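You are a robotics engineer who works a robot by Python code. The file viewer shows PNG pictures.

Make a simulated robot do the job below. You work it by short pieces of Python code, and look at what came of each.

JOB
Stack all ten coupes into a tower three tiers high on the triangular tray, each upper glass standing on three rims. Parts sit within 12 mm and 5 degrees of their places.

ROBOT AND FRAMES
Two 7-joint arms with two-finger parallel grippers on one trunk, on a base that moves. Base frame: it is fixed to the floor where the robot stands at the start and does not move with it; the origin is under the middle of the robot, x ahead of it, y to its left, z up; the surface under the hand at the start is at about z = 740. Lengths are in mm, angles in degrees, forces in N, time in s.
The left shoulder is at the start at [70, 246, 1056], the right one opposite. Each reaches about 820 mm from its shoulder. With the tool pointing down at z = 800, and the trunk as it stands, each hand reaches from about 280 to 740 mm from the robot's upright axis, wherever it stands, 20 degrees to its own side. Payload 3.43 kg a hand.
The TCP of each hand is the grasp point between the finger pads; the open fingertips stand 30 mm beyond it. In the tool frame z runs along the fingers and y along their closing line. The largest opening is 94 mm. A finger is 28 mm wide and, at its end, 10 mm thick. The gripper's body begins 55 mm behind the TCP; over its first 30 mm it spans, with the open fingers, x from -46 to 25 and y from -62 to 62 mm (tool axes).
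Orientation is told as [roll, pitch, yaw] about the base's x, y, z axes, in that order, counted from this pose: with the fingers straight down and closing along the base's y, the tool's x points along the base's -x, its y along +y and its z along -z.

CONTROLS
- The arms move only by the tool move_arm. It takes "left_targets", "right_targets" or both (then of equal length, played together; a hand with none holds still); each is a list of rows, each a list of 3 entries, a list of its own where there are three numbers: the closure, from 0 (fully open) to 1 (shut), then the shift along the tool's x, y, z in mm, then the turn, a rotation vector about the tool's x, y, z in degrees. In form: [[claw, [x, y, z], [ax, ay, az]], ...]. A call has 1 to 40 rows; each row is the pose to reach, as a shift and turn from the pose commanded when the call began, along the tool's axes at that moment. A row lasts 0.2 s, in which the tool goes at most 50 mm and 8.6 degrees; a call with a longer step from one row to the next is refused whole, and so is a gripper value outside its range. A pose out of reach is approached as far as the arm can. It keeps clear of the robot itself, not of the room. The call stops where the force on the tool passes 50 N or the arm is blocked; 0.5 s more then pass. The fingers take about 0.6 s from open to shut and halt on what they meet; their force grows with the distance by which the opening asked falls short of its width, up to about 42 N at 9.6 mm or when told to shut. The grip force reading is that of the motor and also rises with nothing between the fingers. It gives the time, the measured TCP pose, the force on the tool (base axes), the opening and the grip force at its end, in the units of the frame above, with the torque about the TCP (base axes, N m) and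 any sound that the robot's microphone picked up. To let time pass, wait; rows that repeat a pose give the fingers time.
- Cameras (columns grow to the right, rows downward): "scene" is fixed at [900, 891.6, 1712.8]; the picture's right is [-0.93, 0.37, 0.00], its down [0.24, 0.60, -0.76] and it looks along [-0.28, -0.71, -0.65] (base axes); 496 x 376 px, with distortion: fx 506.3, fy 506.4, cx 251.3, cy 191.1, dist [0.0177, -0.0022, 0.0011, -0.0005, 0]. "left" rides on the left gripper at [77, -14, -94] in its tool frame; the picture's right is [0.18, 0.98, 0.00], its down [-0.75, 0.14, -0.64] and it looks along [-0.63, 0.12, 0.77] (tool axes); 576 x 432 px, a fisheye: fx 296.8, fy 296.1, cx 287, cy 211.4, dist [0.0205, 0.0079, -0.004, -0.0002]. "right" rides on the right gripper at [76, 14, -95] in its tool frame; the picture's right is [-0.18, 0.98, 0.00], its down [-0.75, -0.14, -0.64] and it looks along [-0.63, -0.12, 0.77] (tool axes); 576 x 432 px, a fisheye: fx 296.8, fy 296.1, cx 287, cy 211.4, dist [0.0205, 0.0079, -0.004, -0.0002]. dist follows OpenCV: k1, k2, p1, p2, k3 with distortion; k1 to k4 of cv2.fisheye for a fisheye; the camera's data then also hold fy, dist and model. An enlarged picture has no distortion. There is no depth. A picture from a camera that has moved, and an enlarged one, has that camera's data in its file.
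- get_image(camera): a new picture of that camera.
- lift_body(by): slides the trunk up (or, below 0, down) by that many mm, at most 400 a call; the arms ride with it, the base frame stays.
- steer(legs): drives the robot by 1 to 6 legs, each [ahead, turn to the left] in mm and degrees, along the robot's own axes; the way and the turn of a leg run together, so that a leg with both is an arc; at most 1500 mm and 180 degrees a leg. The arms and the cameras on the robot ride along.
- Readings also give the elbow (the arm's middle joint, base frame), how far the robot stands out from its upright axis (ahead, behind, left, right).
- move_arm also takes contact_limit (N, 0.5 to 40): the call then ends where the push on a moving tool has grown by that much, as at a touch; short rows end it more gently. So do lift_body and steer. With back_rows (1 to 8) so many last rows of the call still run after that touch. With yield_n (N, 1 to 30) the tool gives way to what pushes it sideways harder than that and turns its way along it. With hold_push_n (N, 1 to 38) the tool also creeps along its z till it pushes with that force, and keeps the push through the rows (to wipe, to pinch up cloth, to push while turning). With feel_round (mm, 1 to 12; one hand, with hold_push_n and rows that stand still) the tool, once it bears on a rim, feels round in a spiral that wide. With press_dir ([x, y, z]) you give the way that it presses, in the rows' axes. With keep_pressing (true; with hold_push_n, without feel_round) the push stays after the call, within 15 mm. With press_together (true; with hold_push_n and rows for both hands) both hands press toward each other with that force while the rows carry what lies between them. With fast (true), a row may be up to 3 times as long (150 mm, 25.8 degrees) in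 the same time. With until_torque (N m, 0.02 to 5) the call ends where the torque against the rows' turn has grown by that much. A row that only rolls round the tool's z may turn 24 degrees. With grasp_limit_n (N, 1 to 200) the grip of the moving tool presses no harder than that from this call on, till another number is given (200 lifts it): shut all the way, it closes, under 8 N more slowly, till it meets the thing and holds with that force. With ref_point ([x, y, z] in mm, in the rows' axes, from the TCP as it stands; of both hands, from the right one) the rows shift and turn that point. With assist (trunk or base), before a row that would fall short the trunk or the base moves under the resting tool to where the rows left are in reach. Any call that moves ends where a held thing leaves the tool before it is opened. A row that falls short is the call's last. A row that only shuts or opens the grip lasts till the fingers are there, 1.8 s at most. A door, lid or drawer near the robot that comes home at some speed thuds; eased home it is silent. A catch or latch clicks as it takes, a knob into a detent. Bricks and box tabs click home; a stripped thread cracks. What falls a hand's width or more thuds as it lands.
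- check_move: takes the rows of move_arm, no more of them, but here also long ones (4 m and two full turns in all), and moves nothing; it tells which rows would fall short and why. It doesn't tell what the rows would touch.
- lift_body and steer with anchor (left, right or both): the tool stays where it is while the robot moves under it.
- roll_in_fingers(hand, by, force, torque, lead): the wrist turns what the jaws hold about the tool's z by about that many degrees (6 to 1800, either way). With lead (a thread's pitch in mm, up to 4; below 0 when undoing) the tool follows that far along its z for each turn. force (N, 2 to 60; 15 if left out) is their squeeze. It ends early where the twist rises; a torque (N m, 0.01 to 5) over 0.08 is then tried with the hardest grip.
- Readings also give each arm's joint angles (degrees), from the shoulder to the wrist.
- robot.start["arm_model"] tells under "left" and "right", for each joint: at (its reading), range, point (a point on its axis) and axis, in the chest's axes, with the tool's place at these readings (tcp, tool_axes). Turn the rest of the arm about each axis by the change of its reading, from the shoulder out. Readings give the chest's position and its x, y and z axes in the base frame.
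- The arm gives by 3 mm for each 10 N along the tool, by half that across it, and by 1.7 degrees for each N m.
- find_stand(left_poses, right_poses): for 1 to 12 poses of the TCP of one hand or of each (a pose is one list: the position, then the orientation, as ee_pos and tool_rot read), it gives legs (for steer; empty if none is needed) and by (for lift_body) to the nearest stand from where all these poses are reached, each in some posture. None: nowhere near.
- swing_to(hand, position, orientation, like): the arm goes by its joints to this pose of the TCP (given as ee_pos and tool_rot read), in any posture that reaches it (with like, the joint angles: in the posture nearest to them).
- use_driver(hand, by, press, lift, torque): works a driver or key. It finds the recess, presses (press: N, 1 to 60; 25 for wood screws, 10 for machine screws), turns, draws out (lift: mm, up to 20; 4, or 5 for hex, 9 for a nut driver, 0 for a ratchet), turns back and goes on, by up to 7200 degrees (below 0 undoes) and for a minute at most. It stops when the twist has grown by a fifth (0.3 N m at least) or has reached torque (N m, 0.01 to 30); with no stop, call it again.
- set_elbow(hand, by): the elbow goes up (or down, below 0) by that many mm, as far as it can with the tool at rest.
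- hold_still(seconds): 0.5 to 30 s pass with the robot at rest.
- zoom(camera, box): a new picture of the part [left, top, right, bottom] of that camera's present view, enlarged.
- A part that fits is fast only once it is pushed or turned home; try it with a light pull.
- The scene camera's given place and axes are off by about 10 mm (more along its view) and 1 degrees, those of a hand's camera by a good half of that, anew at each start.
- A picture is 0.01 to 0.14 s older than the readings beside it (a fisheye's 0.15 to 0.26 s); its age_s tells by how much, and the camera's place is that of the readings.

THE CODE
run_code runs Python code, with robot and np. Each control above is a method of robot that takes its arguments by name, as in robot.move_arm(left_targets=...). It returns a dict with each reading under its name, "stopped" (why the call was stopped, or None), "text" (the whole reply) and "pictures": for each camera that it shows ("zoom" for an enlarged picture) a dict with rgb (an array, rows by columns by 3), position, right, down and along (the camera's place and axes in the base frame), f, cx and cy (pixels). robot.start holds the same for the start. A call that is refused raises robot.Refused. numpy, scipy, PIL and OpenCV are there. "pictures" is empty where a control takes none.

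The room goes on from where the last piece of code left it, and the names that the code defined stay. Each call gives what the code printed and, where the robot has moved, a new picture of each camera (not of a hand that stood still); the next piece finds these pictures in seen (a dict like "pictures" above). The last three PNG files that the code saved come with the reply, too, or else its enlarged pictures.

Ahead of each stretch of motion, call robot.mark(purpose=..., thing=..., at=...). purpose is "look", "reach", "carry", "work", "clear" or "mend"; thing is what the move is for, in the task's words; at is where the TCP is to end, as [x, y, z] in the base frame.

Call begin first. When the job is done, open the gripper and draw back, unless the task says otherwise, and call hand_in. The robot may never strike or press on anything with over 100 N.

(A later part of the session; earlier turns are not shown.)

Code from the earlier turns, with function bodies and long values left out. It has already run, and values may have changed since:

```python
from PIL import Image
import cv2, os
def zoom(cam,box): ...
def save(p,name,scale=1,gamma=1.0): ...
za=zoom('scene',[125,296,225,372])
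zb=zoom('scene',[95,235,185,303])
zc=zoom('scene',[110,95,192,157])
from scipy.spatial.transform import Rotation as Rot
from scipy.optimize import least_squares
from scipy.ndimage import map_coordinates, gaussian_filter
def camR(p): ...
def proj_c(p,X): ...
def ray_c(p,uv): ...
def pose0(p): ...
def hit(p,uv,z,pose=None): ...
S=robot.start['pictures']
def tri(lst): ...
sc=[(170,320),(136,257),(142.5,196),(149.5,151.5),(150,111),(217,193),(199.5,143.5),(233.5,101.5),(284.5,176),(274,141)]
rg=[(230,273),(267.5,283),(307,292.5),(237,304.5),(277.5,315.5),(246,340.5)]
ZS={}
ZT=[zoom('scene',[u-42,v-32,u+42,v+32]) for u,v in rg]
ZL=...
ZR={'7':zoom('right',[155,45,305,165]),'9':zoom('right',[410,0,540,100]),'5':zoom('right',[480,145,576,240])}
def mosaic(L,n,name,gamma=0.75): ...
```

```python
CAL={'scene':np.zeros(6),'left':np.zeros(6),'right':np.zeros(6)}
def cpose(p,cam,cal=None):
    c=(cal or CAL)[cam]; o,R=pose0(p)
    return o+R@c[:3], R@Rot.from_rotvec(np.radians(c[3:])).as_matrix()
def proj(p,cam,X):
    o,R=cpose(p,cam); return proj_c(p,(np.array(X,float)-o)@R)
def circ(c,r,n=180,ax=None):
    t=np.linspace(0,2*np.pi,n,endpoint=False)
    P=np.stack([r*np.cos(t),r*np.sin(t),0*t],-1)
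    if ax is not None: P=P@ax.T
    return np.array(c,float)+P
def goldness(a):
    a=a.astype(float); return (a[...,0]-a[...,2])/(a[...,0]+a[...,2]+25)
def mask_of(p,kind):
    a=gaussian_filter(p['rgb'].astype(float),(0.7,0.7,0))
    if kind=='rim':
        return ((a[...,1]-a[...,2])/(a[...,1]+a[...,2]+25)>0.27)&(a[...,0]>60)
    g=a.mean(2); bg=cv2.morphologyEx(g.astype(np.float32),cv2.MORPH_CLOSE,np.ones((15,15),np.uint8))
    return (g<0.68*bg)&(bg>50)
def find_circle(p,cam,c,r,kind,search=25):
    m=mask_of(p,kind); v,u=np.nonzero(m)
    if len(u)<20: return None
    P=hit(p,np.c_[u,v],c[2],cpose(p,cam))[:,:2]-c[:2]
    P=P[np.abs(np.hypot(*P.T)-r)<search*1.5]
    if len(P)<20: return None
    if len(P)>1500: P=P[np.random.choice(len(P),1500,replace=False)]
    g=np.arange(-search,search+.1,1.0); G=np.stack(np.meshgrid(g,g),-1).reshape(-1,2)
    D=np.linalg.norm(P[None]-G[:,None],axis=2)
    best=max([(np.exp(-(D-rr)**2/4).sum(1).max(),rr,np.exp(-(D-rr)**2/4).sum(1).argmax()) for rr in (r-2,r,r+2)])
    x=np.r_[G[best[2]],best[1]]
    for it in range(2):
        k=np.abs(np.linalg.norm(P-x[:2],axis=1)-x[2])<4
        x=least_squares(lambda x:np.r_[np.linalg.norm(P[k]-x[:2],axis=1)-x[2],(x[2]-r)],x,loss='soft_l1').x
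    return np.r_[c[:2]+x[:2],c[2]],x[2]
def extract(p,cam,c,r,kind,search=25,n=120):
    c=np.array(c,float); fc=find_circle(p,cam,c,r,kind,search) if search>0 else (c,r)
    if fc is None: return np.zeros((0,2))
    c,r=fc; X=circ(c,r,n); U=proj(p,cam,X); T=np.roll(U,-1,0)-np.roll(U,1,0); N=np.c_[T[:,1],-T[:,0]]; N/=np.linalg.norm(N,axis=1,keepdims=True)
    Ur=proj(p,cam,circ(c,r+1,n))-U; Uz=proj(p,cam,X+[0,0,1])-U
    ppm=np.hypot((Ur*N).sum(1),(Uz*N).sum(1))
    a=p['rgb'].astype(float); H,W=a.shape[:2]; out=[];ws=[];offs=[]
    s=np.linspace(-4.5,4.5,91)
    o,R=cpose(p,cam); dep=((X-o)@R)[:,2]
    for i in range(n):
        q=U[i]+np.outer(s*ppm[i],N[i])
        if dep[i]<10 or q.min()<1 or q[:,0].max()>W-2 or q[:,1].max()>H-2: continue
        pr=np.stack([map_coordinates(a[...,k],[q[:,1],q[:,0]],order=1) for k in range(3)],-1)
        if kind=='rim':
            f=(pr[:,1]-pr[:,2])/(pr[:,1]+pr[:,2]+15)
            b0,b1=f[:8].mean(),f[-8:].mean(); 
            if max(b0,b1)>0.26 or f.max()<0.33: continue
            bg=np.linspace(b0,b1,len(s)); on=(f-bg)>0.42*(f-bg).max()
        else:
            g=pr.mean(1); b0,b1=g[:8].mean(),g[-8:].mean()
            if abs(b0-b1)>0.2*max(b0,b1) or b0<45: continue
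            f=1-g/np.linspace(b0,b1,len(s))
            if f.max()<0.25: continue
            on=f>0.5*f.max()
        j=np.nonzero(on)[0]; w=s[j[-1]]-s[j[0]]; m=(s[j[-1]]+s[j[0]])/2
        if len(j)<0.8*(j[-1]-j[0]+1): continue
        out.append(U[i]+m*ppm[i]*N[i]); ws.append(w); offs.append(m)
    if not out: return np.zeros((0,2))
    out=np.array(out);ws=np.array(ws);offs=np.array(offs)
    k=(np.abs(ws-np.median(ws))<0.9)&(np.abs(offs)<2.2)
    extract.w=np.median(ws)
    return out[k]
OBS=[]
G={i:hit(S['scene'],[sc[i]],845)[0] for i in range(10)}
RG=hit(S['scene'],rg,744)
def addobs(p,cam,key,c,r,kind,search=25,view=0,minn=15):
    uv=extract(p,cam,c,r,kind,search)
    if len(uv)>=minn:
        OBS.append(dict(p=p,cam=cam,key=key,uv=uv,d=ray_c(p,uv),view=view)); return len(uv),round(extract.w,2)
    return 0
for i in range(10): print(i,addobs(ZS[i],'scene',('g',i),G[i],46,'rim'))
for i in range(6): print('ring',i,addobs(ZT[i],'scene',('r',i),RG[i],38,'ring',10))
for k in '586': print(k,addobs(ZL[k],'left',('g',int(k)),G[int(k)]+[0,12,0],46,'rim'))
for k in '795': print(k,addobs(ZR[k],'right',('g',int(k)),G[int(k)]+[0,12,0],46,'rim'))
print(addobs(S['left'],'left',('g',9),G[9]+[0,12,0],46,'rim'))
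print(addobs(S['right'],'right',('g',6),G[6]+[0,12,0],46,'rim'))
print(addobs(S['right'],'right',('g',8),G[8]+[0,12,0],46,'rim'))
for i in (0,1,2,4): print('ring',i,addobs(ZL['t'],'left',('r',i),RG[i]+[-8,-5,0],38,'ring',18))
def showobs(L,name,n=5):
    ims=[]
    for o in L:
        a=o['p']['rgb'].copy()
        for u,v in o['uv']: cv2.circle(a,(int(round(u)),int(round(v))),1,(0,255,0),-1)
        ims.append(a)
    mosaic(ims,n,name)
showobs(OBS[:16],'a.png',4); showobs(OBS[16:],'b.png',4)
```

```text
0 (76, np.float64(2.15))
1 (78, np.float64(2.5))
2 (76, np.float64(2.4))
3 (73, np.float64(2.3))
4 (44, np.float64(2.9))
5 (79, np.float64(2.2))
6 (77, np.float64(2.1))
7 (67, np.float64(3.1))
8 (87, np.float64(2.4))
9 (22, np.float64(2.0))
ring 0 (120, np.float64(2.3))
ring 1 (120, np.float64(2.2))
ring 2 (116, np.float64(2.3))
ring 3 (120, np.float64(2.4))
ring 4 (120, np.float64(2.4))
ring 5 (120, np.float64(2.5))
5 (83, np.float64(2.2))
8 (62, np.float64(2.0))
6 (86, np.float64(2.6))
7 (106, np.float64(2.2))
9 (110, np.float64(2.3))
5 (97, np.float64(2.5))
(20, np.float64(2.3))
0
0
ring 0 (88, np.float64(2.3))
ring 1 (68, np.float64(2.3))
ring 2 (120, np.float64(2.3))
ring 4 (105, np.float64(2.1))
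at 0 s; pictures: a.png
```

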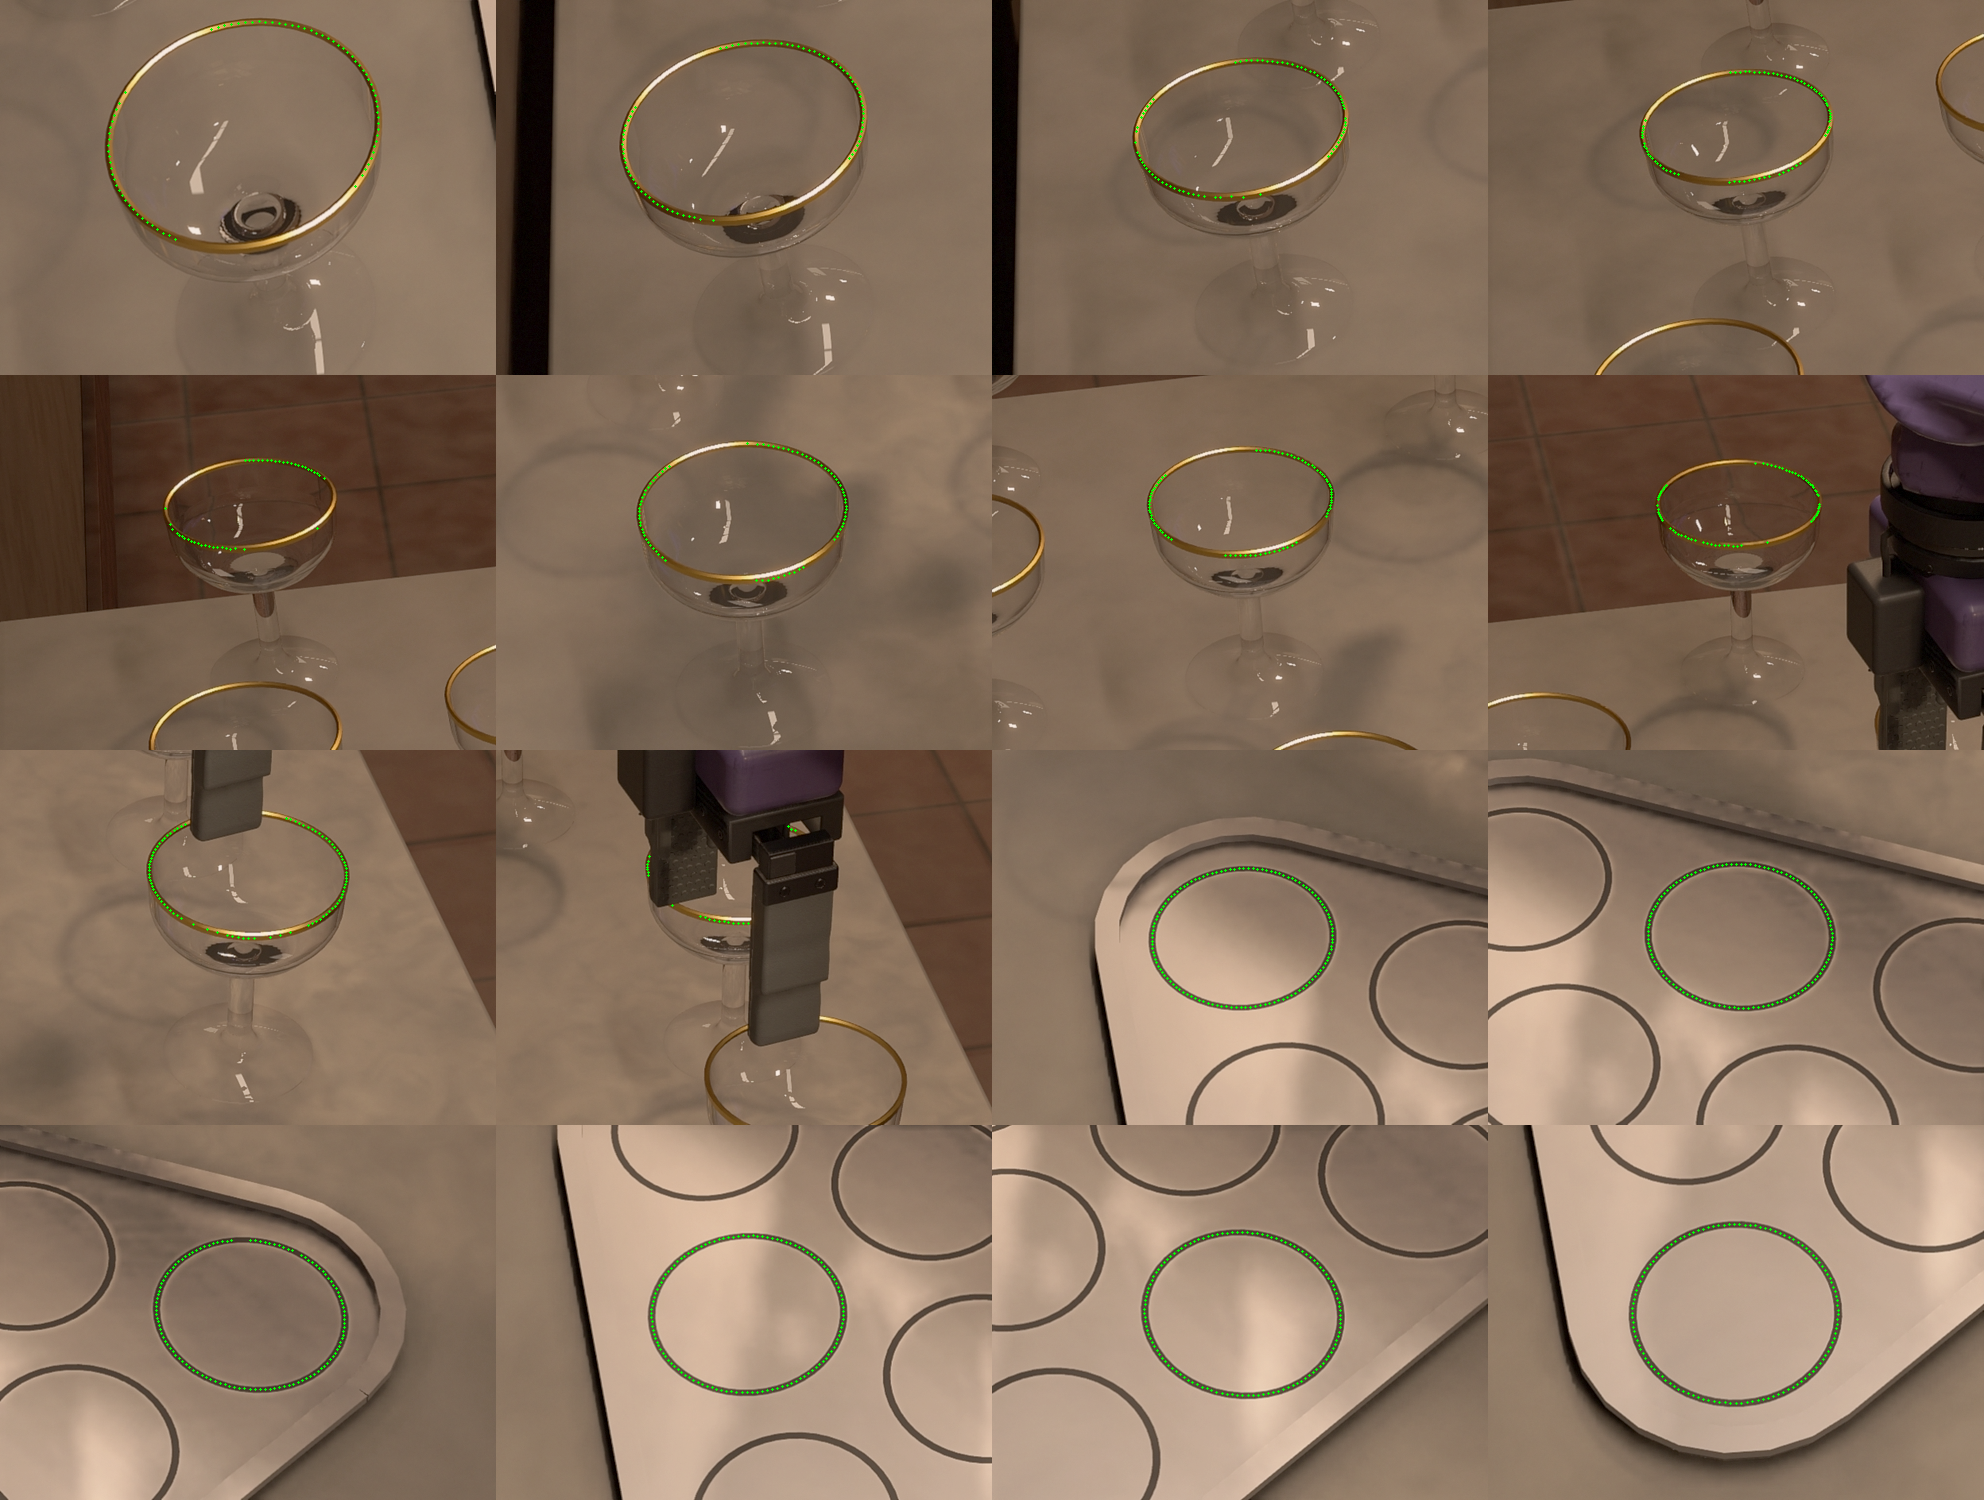

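```python
# parameter store
P={'scene':np.zeros(6),'left':np.zeros(6),'right':np.zeros(6),'rimr':np.array([46.]),'ringr':np.array([38.]),
   'zg':np.array([848.]),'zt':np.array([742.]),'tray':np.r_[RG[:,:2].mean(0),np.degrees(np.arctan2(*(RG[0,:2]-RG[:,:2].mean(0))[::-1])),97.5]}
for i in range(10): P[('g',i)]=G[i][:2].copy()
PRI={'scene':(np.zeros(6),np.array([7,7,12,.7,.7,.7])),'left':(np.zeros(6),np.array([4,4,6,.4,.4,.4])),'right':(np.zeros(6),np.array([4,4,6,.4,.4,.4])),'zt':(np.array([743.]),np.array([6.]))}
def rings(P):
    x,y,a,s=P['tray']; a=np.radians(a); c=np.array([x,y]); e=lambda t:np.array([np.cos(t),np.sin(t)])
    A=c+s*2/3**.5*e(a); C=c+s*2/3**.5*e(a+2*np.pi/3); B=c+s*2/3**.5*e(a-2*np.pi/3)
    return np.array([A,(A+B)/2,B,(A+C)/2,(B+C)/2,C])
def circle_of(P,key):
    if key[0]=='g': return np.r_[P[key],P['zg']],P['rimr'][0]
    if key[0]=='r': return np.r_[rings(P)[key[1]],P['zt']],P['ringr'][0]
    return np.r_[P[key],P['z'+key[0]]],P['rimr'][0]
def obs_res(P,o):
    c,r=circle_of(P,o['key']); og,R=cpose(o['p'],o['cam'],P)
    vk=('v',o['cam'],o['view'])
    if vk in P: og=og+P[vk][:3]; R=Rot.from_rotvec(np.radians(P[vk][3:])).as_matrix()@R
    d=o['d']@R.T; X=og+d*((c[2]-og[2])/d[:,2:3]); e=X-c; rr=np.linalg.norm(e,axis=1); e/=rr[:,None]
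    t=np.c_[-e[:,1],e[:,0],0*rr]; n=np.cross(t,d); n/=np.linalg.norm(n,axis=1,keepdims=True)
    return (rr-r)*np.abs((n*e).sum(1))
EXTRA=[]
def bundle(verbose=True):
    global P,CAL,SD
    for o in OBS:
        vk=('v',o['cam'],o['view'])
        if o['cam']!='scene' and vk not in P: P[vk]=np.zeros(6); PRI[vk]=(np.zeros(6),np.array([.6,.6,.6,.07,.07,.07]))
    keys=list(P); idx=np.cumsum([0]+[len(P[k]) for k in keys])
    un=lambda x:{k:x[idx[i]:idx[i+1]] for i,k in enumerate(keys)}
    x0=np.concatenate([P[k] for k in keys])
    def rob(r): return np.sign(r)*np.sqrt(2*(np.sqrt(1+(r/.3)**2)-1))*.3
    def fo(Q,o): return rob(obs_res(Q,o))/0.12/np.sqrt(max(len(o['d']),60)/6)
    def fp(Q,x): return np.concatenate([(Q[k]-m)/s for k,(m,s) in PRI.items()]+[np.atleast_1d(e(Q)) for e in EXTRA]+[(x-x0)/200])
    def deps(o):
        k=o['key']; L=[o['cam'],('v',o['cam'],o['view'])]+(['tray','zt','ringr'] if k[0]=='r' else [k,'z'+k[0],'rimr'])
        return [j for kk in L if kk in P for j in range(idx[keys.index(kk)],idx[keys.index(kk)+1])]
    x=x0.copy()
    for it in range(25):
        H=np.zeros((len(x),)*2); g=np.zeros(len(x))
        blocks=[(lambda x,o=o:fo(un(x),o),deps(o)) for o in OBS]+[(lambda x:fp(un(x),x),list(range(len(x))))]
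        cost=0
        for bi,(f,js) in enumerate(blocks):
            if bi<len(OBS):
                o=OBS[bi]; raw=obs_res(un(x),o); w=(1+(raw/.3)**2)**-.25/0.12/np.sqrt(max(len(raw),60)/6)
                f=lambda x,o=o,w=w:obs_res(un(x),o)*w
            r0=f(x); J=np.zeros((len(r0),len(js)))
            for a,j in enumerate(js):
                xx=x.copy(); xx[j]+=1e-3; J[:,a]=(f(xx)-r0)/1e-3
            H[np.ix_(js,js)]+=J.T@J; g[js]+=J.T@r0; cost+=r0@r0
        dx=-np.linalg.solve(H,g); x+=dx
        if np.abs(dx).max()<0.03: break
    P=un(x); SD=un(np.sqrt(np.diag(np.linalg.inv(H))))
    CAL={k:P[k] for k in ('scene','left','right')}
    print('its',it,'cost',round(cost,1))
    if verbose:
        for k in keys: print(k,P[k],'+-',SD[k])
        print([(o['cam'][0],o['key'],round(float(np.sqrt(np.mean(obs_res(P,o)**2))),2)) for o in OBS])
        print(rings(P))
import time; t=time.time(); bundle(); print(time.time()-t)
```

```text
its 5 cost 250.5
scene [ 8.71 -1.7  23.02 -0.05 -0.   -0.  ] +- [4.74 3.37 9.39 0.02 0.16 0.14]
left [ 0.92  3.97 -0.66  0.39 -0.13  0.42] +- [2.86 2.65 3.35 0.08 0.15 0.17]
right [-0.18 -0.75  5.47  0.68  0.42  0.4 ] +- [3.3  2.8  3.58 0.1  0.15 0.17]
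rimr [45.31] +- [0.31]
ringr [37.58] +- [0.26]
zg [852.02] +- [3.16]
zt [744.86] +- [3.5]
tray [590.58 207.06 -70.09  96.39] +- [3.37 3.77 0.21 0.66]
('g', 0) [811.41 258.79] +- [4.19 4.21]
('g', 1) [837.27  67.29] +- [4.2  3.48]
('g', 2) [ 777.08 -134.52] +- [3.94 3.01]
('g', 3) [ 715.68 -319.3 ] +- [3.83 3.11]
('g', 4) [ 663.84 -531.62] +- [3.96 3.84]
('g', 5) [599.58 -69.76] +- [3.29 2.86]
('g', 6) [ 571.78 -304.12] +- [3.39 2.94]
('g', 7) [ 397.14 -488.34] +- [3.5  3.54]
('g', 8) [405.61 -76.59] +- [3.06 2.79]
('g', 9) [ 366.3  -242.04] +- [3.18 2.8 ]
('v', 'left', 0) [ 0.06  0.03  0.06  0.    0.01 -0.01] +- [0.6  0.6  0.6  0.07 0.07 0.07]
('v', 'right', 0) [ 0.02 -0.01 -0.05  0.02  0.02 -0.  ] +- [0.6  0.6  0.6  0.07 0.07 0.07]
[('s', ('g', 0), 0.12), ('s', ('g', 1), 0.11), ('s', ('g', 2), 0.15), ('s', ('g', 3), 0.35), ('s', ('g', 4), 0.31), ('s', ('g', 5), 0.47), ('s', ('g', 6), 0.41), ('s', ('g', 7), 0.19), ('s', ('g', 8), 0.35), ('s', ('g', 9), 0.48), ('s', ('r', 0), 0.06), ('s', ('r', 1), 0.05), ('s', ('r', 2), 0.08), ('s', ('r', 3), 0.08), ('s', ('r', 4), 0.06), ('s', ('r', 5), 0.06), ('l', ('g', 5), 0.16), ('l', ('g', 8), 0.07), ('l', ('g', 6), 0.3), ('r', ('g', 7), 0.09), ('r', ('g', 9), 0.1), ('r', ('g', 5), 0.41), ('l', ('g', 9), 0.32), ('l', ('r', 0), 0.09), ('l', ('r', 1), 0.03), ('l', ('r', 2), 0.07), ('l', ('r', 4), 0.04)]
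[[628.48 102.41]
 [554.74 164.49]
 [480.99 226.56]
 [645.37 197.31]
 [571.63 259.39]
 [662.26 292.22]]
0.554166316986084
at 0 s; pictures: none, as the robot has not moved
```

```python
for o in OBS:
    if o['key'][0]=='g':
        r=obs_res(P,o); print(o['cam'],o['key'],round(r.mean(),2),round(r.std(),2))
```

```text
scene ('g', 0) -0.07 0.09
scene ('g', 1) 0.01 0.11
scene ('g', 2) 0.04 0.15
scene ('g', 3) 0.09 0.34
scene ('g', 4) 0.11 0.29
scene ('g', 5) 0.16 0.45
scene ('g', 6) 0.13 0.39
scene ('g', 7) -0.0 0.19
scene ('g', 8) 0.1 0.34
scene ('g', 9) 0.37 0.31
left ('g', 5) -0.07 0.14
left ('g', 8) 0.03 0.06
left ('g', 6) -0.03 0.3
right ('g', 7) 0.03 0.09
right ('g', 9) -0.01 0.1
right ('g', 5) 0.1 0.4
left ('g', 9) -0.23 0.22
at 0 s; pictures: none, as the robot has not moved
```

```python
for o in OBS:
    if o['key'] in [('g',5),('g',6),('g',2)]:
        r=obs_res(P,o); print(o['cam'],o['key'],np.round(r[::3],1))
```

```text
scene ('g', 2) [-0.2 -0.2 -0.1  0.1  0.1  0.1  0.2  0.1  0.7 -0.1 -0.1 -0.   0.  -0.   0.1  0.   0.1  0.   0.   0.1  0.   0.1  0.1  0.1  0.  -0. ]
scene ('g', 5) [-0.3 -0.3 -0.   1.   1.4  1.2  1.  -0.2 -0.3 -0.3 -0.1  0.1  0.2  0.2  0.1  0.1  0.1  0.1  0.2  0.3  0.2  0.1  0.1  0.1 -0.1 -0.3 -0.3]
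scene ('g', 6) [-0.2 -0.3 -0.   0.4  0.5  0.7  1.   1.   0.5 -0.6 -0.5 -0.3 -0.  -0.1  0.1  0.   0.1  0.1  0.1  0.1  0.4  0.3  0.2  0.1 -0.1 -0.1]
left ('g', 5) [ 0.1  0.1  0.   0.1  0.1  0.2  0.  -0.  -0.1 -0.1 -0.2 -0.3 -0.3 -0.1  0.1 -0.1 -0.3 -0.3 -0.3 -0.2 -0.2 -0.1  0.   0.   0.1  0.1 -0.  -0. ]
left ('g', 6) [ 0.  -0.1 -0.1 -0.1 -0.2 -0.4 -0.5 -0.4 -0.1  0.   0.2  0.1  1.7  0.2  0.2 -0.  -0.1 -0.3 -0.2 -0.   0.  -0.  -0.1 -0.1 -0.1 -0.1 -0.1 -0.1  0. ]
right ('g', 5) [ 0.2 -0.2  0.   0.   0.1  0.1 -0.  -0.   0.1  0.1  0.2  0.1 -0.1 -0.4 -0.3  1.   1.1  1.1  0.8  0.6  0.1  0.2  0.1 -0.   0.  -0.2 -0.6 -0.5 -0.3  0.1  0.4
  0.1  0.2]
at 0 s; pictures: none, as the robot has not moved
```

```python
def extract(p,cam,c,r,kind,search=25,n=120,ax=None):
    c=np.array(c,float); fc=find_circle(p,cam,c,r,kind,search) if search>0 else (c,r)
    if fc is None: return np.zeros((0,2))
    c,r=fc; X=circ(c,r,n,ax); U=proj(p,cam,X); T=np.roll(U,-1,0)-np.roll(U,1,0); N=np.c_[T[:,1],-T[:,0]]; N/=np.linalg.norm(N,axis=1,keepdims=True)
    Ur=proj(p,cam,circ(c,r+1,n,ax))-U; Uz=proj(p,cam,X+[0,0,1])-U
    ppm=np.hypot((Ur*N).sum(1),(Uz*N).sum(1))
    a=p['rgb'].astype(float); H,W=a.shape[:2]; out=[];ws=[];offs=[]
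    s=np.linspace(-4.5,4.5,91)
    o,R=cpose(p,cam); dep=((X-o)@R)[:,2]
    for i in range(n):
        q=U[i]+np.outer(s*ppm[i],N[i])
        if dep[i]<10 or q.min()<1 or q[:,0].max()>W-2 or q[:,1].max()>H-2: continue
        pr=np.stack([map_coordinates(a[...,k],[q[:,1],q[:,0]],order=1) for k in range(3)],-1)
        g=pr.mean(1); g0,g1=g[:8].mean(),g[-8:].mean()
        if kind=='rim':
            f=(pr[:,1]-pr[:,2])/(pr[:,1]+pr[:,2]+15)
            b0,b1=f[:8].mean(),f[-8:].mean(); 
            if max(b0,b1)>0.26 or f.max()<0.33: continue
            bg=np.linspace(b0,b1,len(s)); on=(f-bg)>0.42*(f-bg).max()
            gb=max(g0,g1); br=g>max(gb*1.25,(gb+g.max())/2)
            if (br&~on).sum()>3: continue
        else:
            if abs(g0-g1)>0.2*max(g0,g1) or g0<45: continue
            f=1-g/np.linspace(g0,g1,len(s))
            if f.max()<0.25: continue
            on=f>0.5*f.max()
        j=np.nonzero(on)[0]; w=s[j[-1]]-s[j[0]]; m=(s[j[-1]]+s[j[0]])/2
        if len(j)<0.8*(j[-1]-j[0]+1) or w<1.5: continue
        out.append(U[i]+m*ppm[i]*N[i]); ws.append(w); offs.append(m)
    if not out: return np.zeros((0,2))
    out=np.array(out);ws=np.array(ws);offs=np.array(offs)
    k=(np.abs(ws-np.median(ws))<1.1)&(np.abs(offs)<2.2)
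    extract.w=float(np.median(ws))
    return out[k]
for o in OBS:
    c,r=circle_of(P,o['key']); o['uv']=extract(o['p'],o['cam'],c,r,'ring' if o['key'][0]=='r' else 'rim',0); o['d']=ray_c(o['p'],o['uv'])
print([len(o['uv']) for o in OBS])
for i in (5,): print(addobs(ZL['t'],'left',('r',i),*circle_of(P,('r',i)),'ring',0))
print(addobs(ZR['5'],'right',('r',0),*circle_of(P,('r',0)),'ring',0))
print(addobs(ZR['9'],'right',('g',8),*circle_of(P,('g',8)),'rim',0))
bundle()
# side-on rectification of a glass: project on vertical plane through axis, overlay profile circles
def overlay(p,cam,xy,z0,prof,sc_=3,gam=0.6):
    a=cv2.resize(p['rgb'],None,fx=sc_,fy=sc_,interpolation=cv2.INTER_CUBIC).astype(float)
    m=np.median(a.reshape(-1,3),0); a=np.clip((a-m)*3+128,0,255).astype(np.uint8)
    for h,r in prof:
        U=(proj(p,cam,circ([xy[0],xy[1],z0+h],r,48))+.5)*sc_-.5
        for u,v in U: cv2.circle(a,(int(round(u)),int(round(v))),1,(0,255,0),-1)
    for h in range(0,115,10):
        u,v=(proj(p,cam,[xy[0],xy[1],z0+h])+.5)*sc_-.5; cv2.circle(a,(int(u),int(v)),2,(255,0,0),-1); cv2.putText(a,str(h),(int(u)+5,int(v)+4),0,0.4,(255,0,0))
    return a
a=overlay(ZS[7],'scene',P[('g',7)],741,[(1,36),(111,46.3),(95,45),(80,36),(20,5.5),(55,5.5)]);b=overlay(ZS[6],'scene',P[('g',6)],741,[(1,36)])
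Image.fromarray(np.hstack([a[200:1100,400:1100],b[200:1100,400:1100]])).save('a.png')
```

```text
[77, 77, 77, 68, 39, 74, 77, 68, 85, 19, 120, 120, 116, 120, 120, 120, 80, 60, 87, 105, 108, 88, 22, 89, 69, 120, 105]
(43, 2.3)
(32, 1.6)
(17, 3.3)
its 2 cost 138.7
scene [ 8.71  0.03 16.8  -0.02 -0.01  0.02] +- [4.74 3.37 9.41 0.02 0.16 0.14]
left [ 1.59  4.37 -1.06  0.41 -0.17  0.43] +- [2.86 2.65 3.35 0.08 0.15 0.17]
right [-1.71 -0.77  4.92  0.66  0.43  0.4 ] +- [3.3  2.8  3.59 0.09 0.15 0.17]
rimr [45.51] +- [0.31]
ringr [37.76] +- [0.26]
zg [851.33] +- [3.16]
zt [743.52] +- [3.51]
tray [591.53 208.83 -70.1   96.86] +- [3.37 3.77 0.21 0.67]
('g', 0) [813.36 260.93] +- [4.19 4.21]
('g', 1) [839.29  68.47] +- [4.2  3.48]
('g', 2) [ 778.77 -134.42] +- [3.94 3.01]
('g', 3) [ 717.13 -320.51] +- [3.83 3.11]
('g', 4) [ 664.91 -533.73] +- [3.96 3.84]
('g', 5) [600.46 -69.42] +- [3.29 2.86]
('g', 6) [ 572.49 -305.12] +- [3.38 2.94]
('g', 7) [ 396.93 -490.09] +- [3.5  3.54]
('g', 8) [405.55 -76.17] +- [3.06 2.79]
('g', 9) [ 365.91 -242.76] +- [3.18 2.79]
('v', 'left', 0) [ 0.06  0.05  0.07  0.    0.01 -0.01] +- [0.6  0.6  0.6  0.07 0.07 0.07]
('v', 'right', 0) [ 0.01 -0.04 -0.05  0.02  0.02 -0.  ] +- [0.6  0.6  0.6  0.07 0.07 0.07]
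[('s', ('g', 0), 0.12), ('s', ('g', 1), 0.12), ('s', ('g', 2), 0.12), ('s', ('g', 3), 0.18), ('s', ('g', 4), 0.17), ('s', ('g', 5), 0.15), ('s', ('g', 6), 0.18), ('s', ('g', 7), 0.2), ('s', ('g', 8), 0.16), ('s', ('g', 9), 0.23), ('s', ('r', 0), 0.07), ('s', ('r', 1), 0.05), ('s', ('r', 2), 0.06), ('s', ('r', 3), 0.06), ('s', ('r', 4), 0.07), ('s', ('r', 5), 0.05), ('l', ('g', 5), 0.15), ('l', ('g', 8), 0.06), ('l', ('g', 6), 0.17), ('r', ('g', 7), 0.1), ('r', ('g', 9), 0.1), ('r', ('g', 5), 0.19), ('l', ('g', 9), 0.24), ('l', ('r', 0), 0.05), ('l', ('r', 1), 0.03), ('l', ('r', 2), 0.06), ('l', ('r', 4), 0.04), ('l', ('r', 5), 0.05), ('r', ('r', 0), 0.03), ('r', ('g', 8), 0.15)]
[[629.59 103.66]
 [555.5  166.05]
 [481.41 228.45]
 [646.58 199.02]
 [572.5  261.41]
 [663.58 294.38]]
at 0 s; pictures: a.png
```

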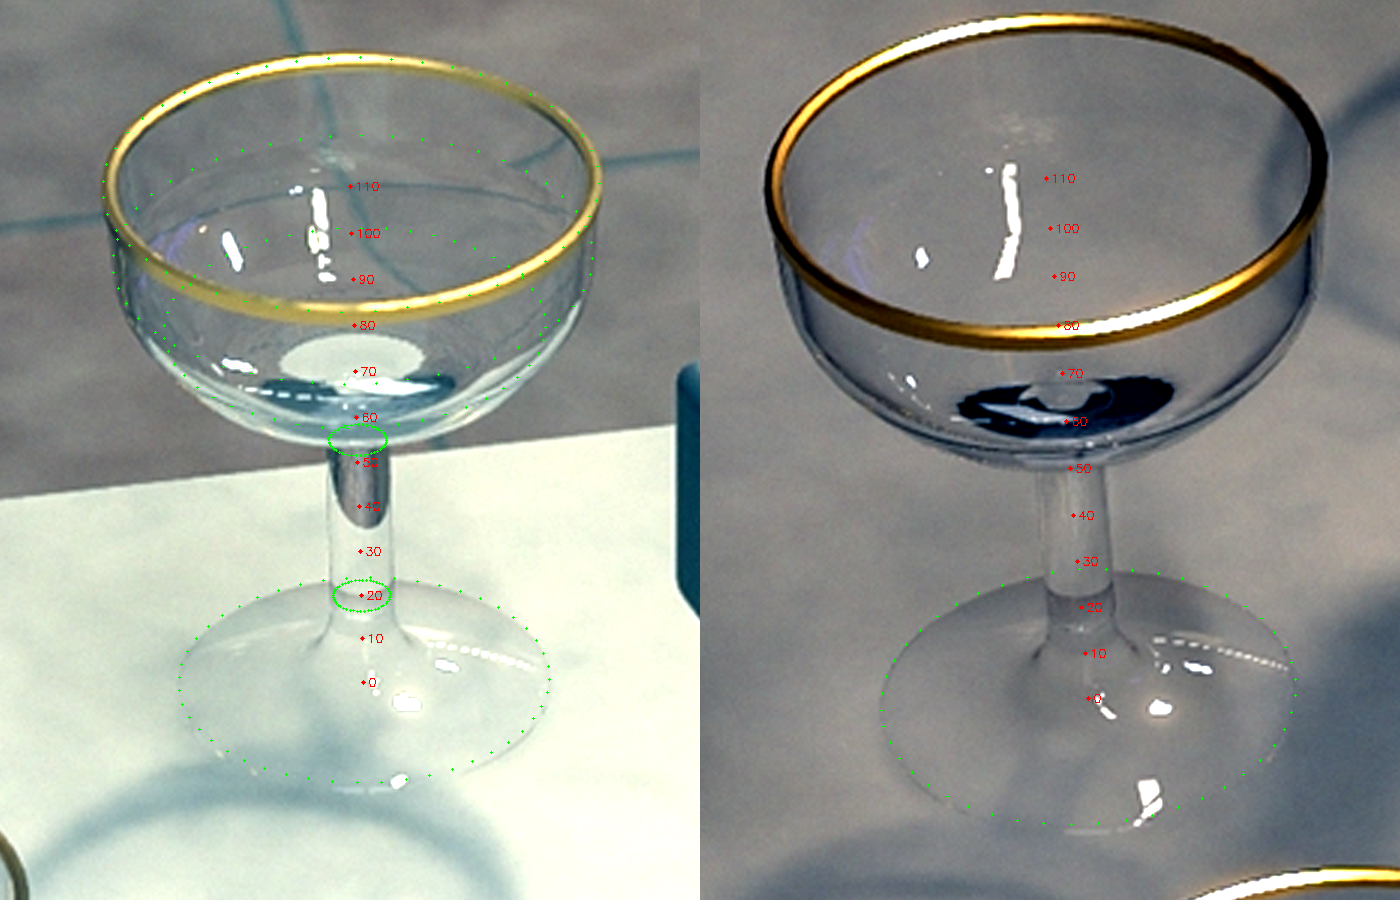

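```python
HZ1=zoom('scene',[190,0,310,90]); HZ2=zoom('scene',[200,50,360,175]); HZ3=zoom('scene',[250,0,496,200])
def toolR(rpy):
    return Rot.from_euler('xyz',rpy,degrees=True).as_matrix()@np.diag([-1.,1,-1])
def drawbox(a,p,cam,pos,R,lo,hi,s,col):
    import itertools
    V=np.array(list(itertools.product(*zip(lo,hi))),float); U=(proj(p,cam,pos+V@R.T)+.5)*s-.5
    for i in range(8):
        for j in range(i):
            if (V[i]!=V[j]).sum()==1: cv2.line(a,tuple(int(x) for x in U[i]),tuple(int(x) for x in U[j]),col,1,cv2.LINE_AA)
def big(p,s=2,g=0.55): return cv2.resize((255*(p['rgb']/255.)**g).astype(np.uint8),None,fx=s,fy=s,interpolation=cv2.INTER_CUBIC)
for p,h,n in((HZ1,'right','a.png'),(HZ2,'left','b.png')):
    a=big(p); pos=np.array(robot.start[h+'_ee_pos']); R=toolR(robot.start[h+'_tool_rot'])
    drawbox(a,p,'scene',pos,R,[-46,-62,-85],[25,62,-55],2,(0,255,0))
    drawbox(a,p,'scene',pos,R,[-14,47,-55],[14,57,30],2,(255,255,0))
    drawbox(a,p,'scene',pos,R,[76,13*(1 if h=='right' else -1),-95],[78,15*(1 if h=='right' else -1),-93],2,(255,0,0))
    Image.fromarray(a).save(n)
save(HZ3,'c.png',2,0.55)
print(hit(S['scene'],[[106,130],[285,112],[412,375],[101,375]],740,cpose(S['scene'],'scene')))
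```

```text
[[ 804.62 -653.26  740.  ]
 [ 188.18 -530.91  740.  ]
 [ 376.23  494.67  740.  ]
 [ 967.56  256.47  740.  ]]
at 0 s; pictures: a.png, b.png, c.png
```

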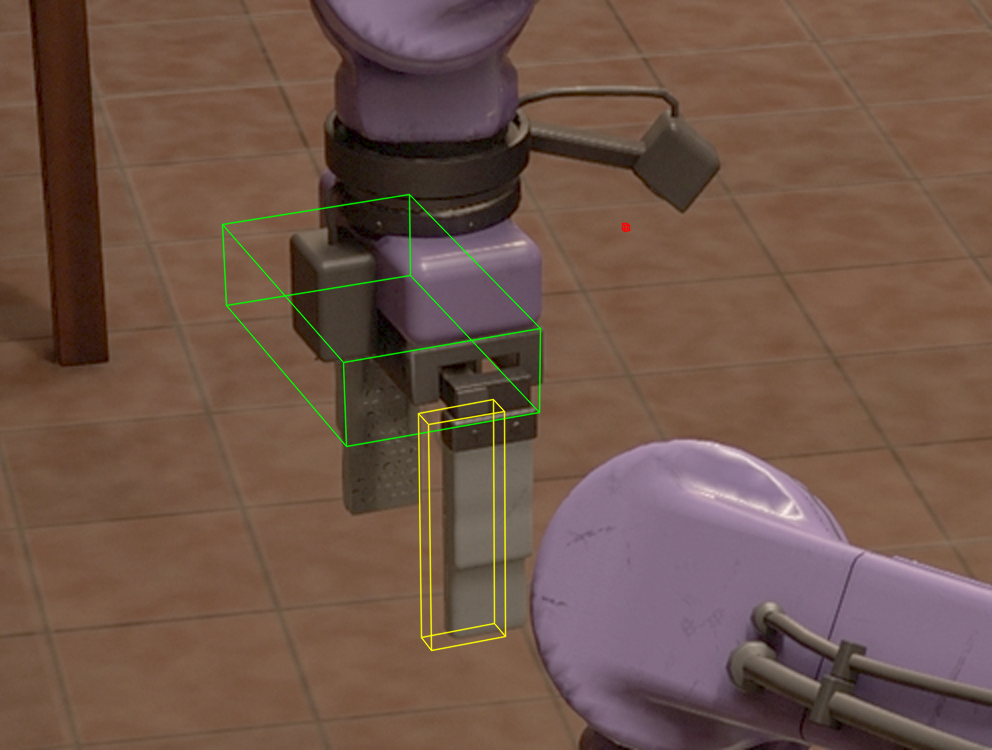

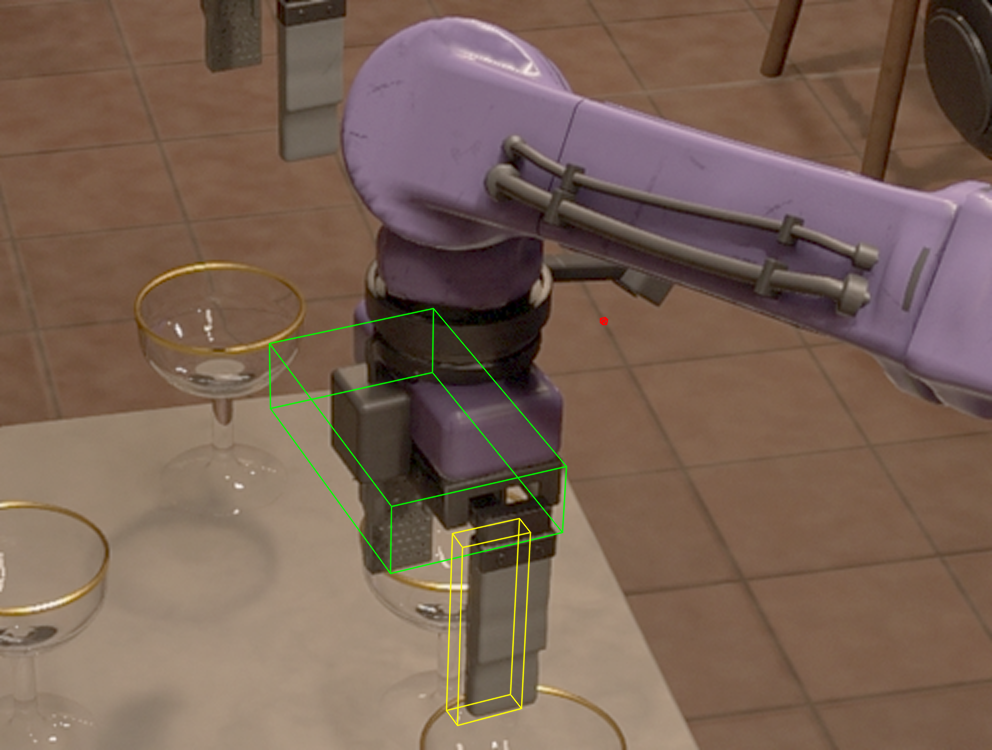

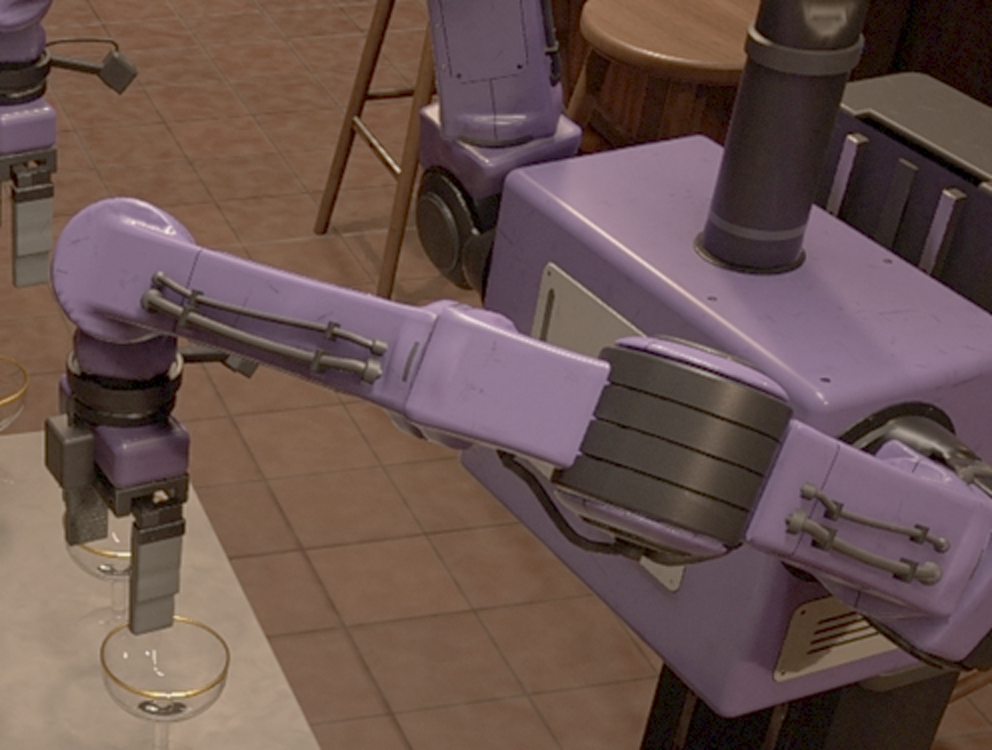

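```python
FZ={}
ims=[]
for h in ('left','right'):
    pos=np.array(robot.start[h+'_ee_pos']); R=toolR(robot.start[h+'_tool_rot'])
    u,v=proj(S['scene'],'scene',pos+R@[0,0,-10])
    FZ[h,'s']=zoom('scene',[u-41,v-31,u+41,v+31]); ims.append(big(FZ[h,'s']))
Image.fromarray(np.hstack(ims)).save('a.png')
FZ['left',-1]=zoom('left',[110,100,220,210]);FZ['left',1]=zoom('left',[345,135,455,245])
FZ['right',-1]=zoom('right',[110,140,220,250]);FZ['right',1]=zoom('right',[355,105,465,215])
for h,n in (('left','b.png'),('right','c.png')):
    ims=[]
    pos=np.array(robot.start['arm_model'][h]['tcp'])+robot.start['chest position']; R=toolR(robot.start[h+'_tool_rot'])
    for s in (-1,1):
        p=FZ[h,s]; a=big(p,1.5)
        drawbox(a,p,h,pos,R,[-14,47*s,-20],[14,57*s,30],1.5,(255,255,0)); ims.append(a)
    Image.fromarray(np.hstack(ims)).save(n)
```

```text
at 0 s; pictures: a.png, b.png, c.png
```

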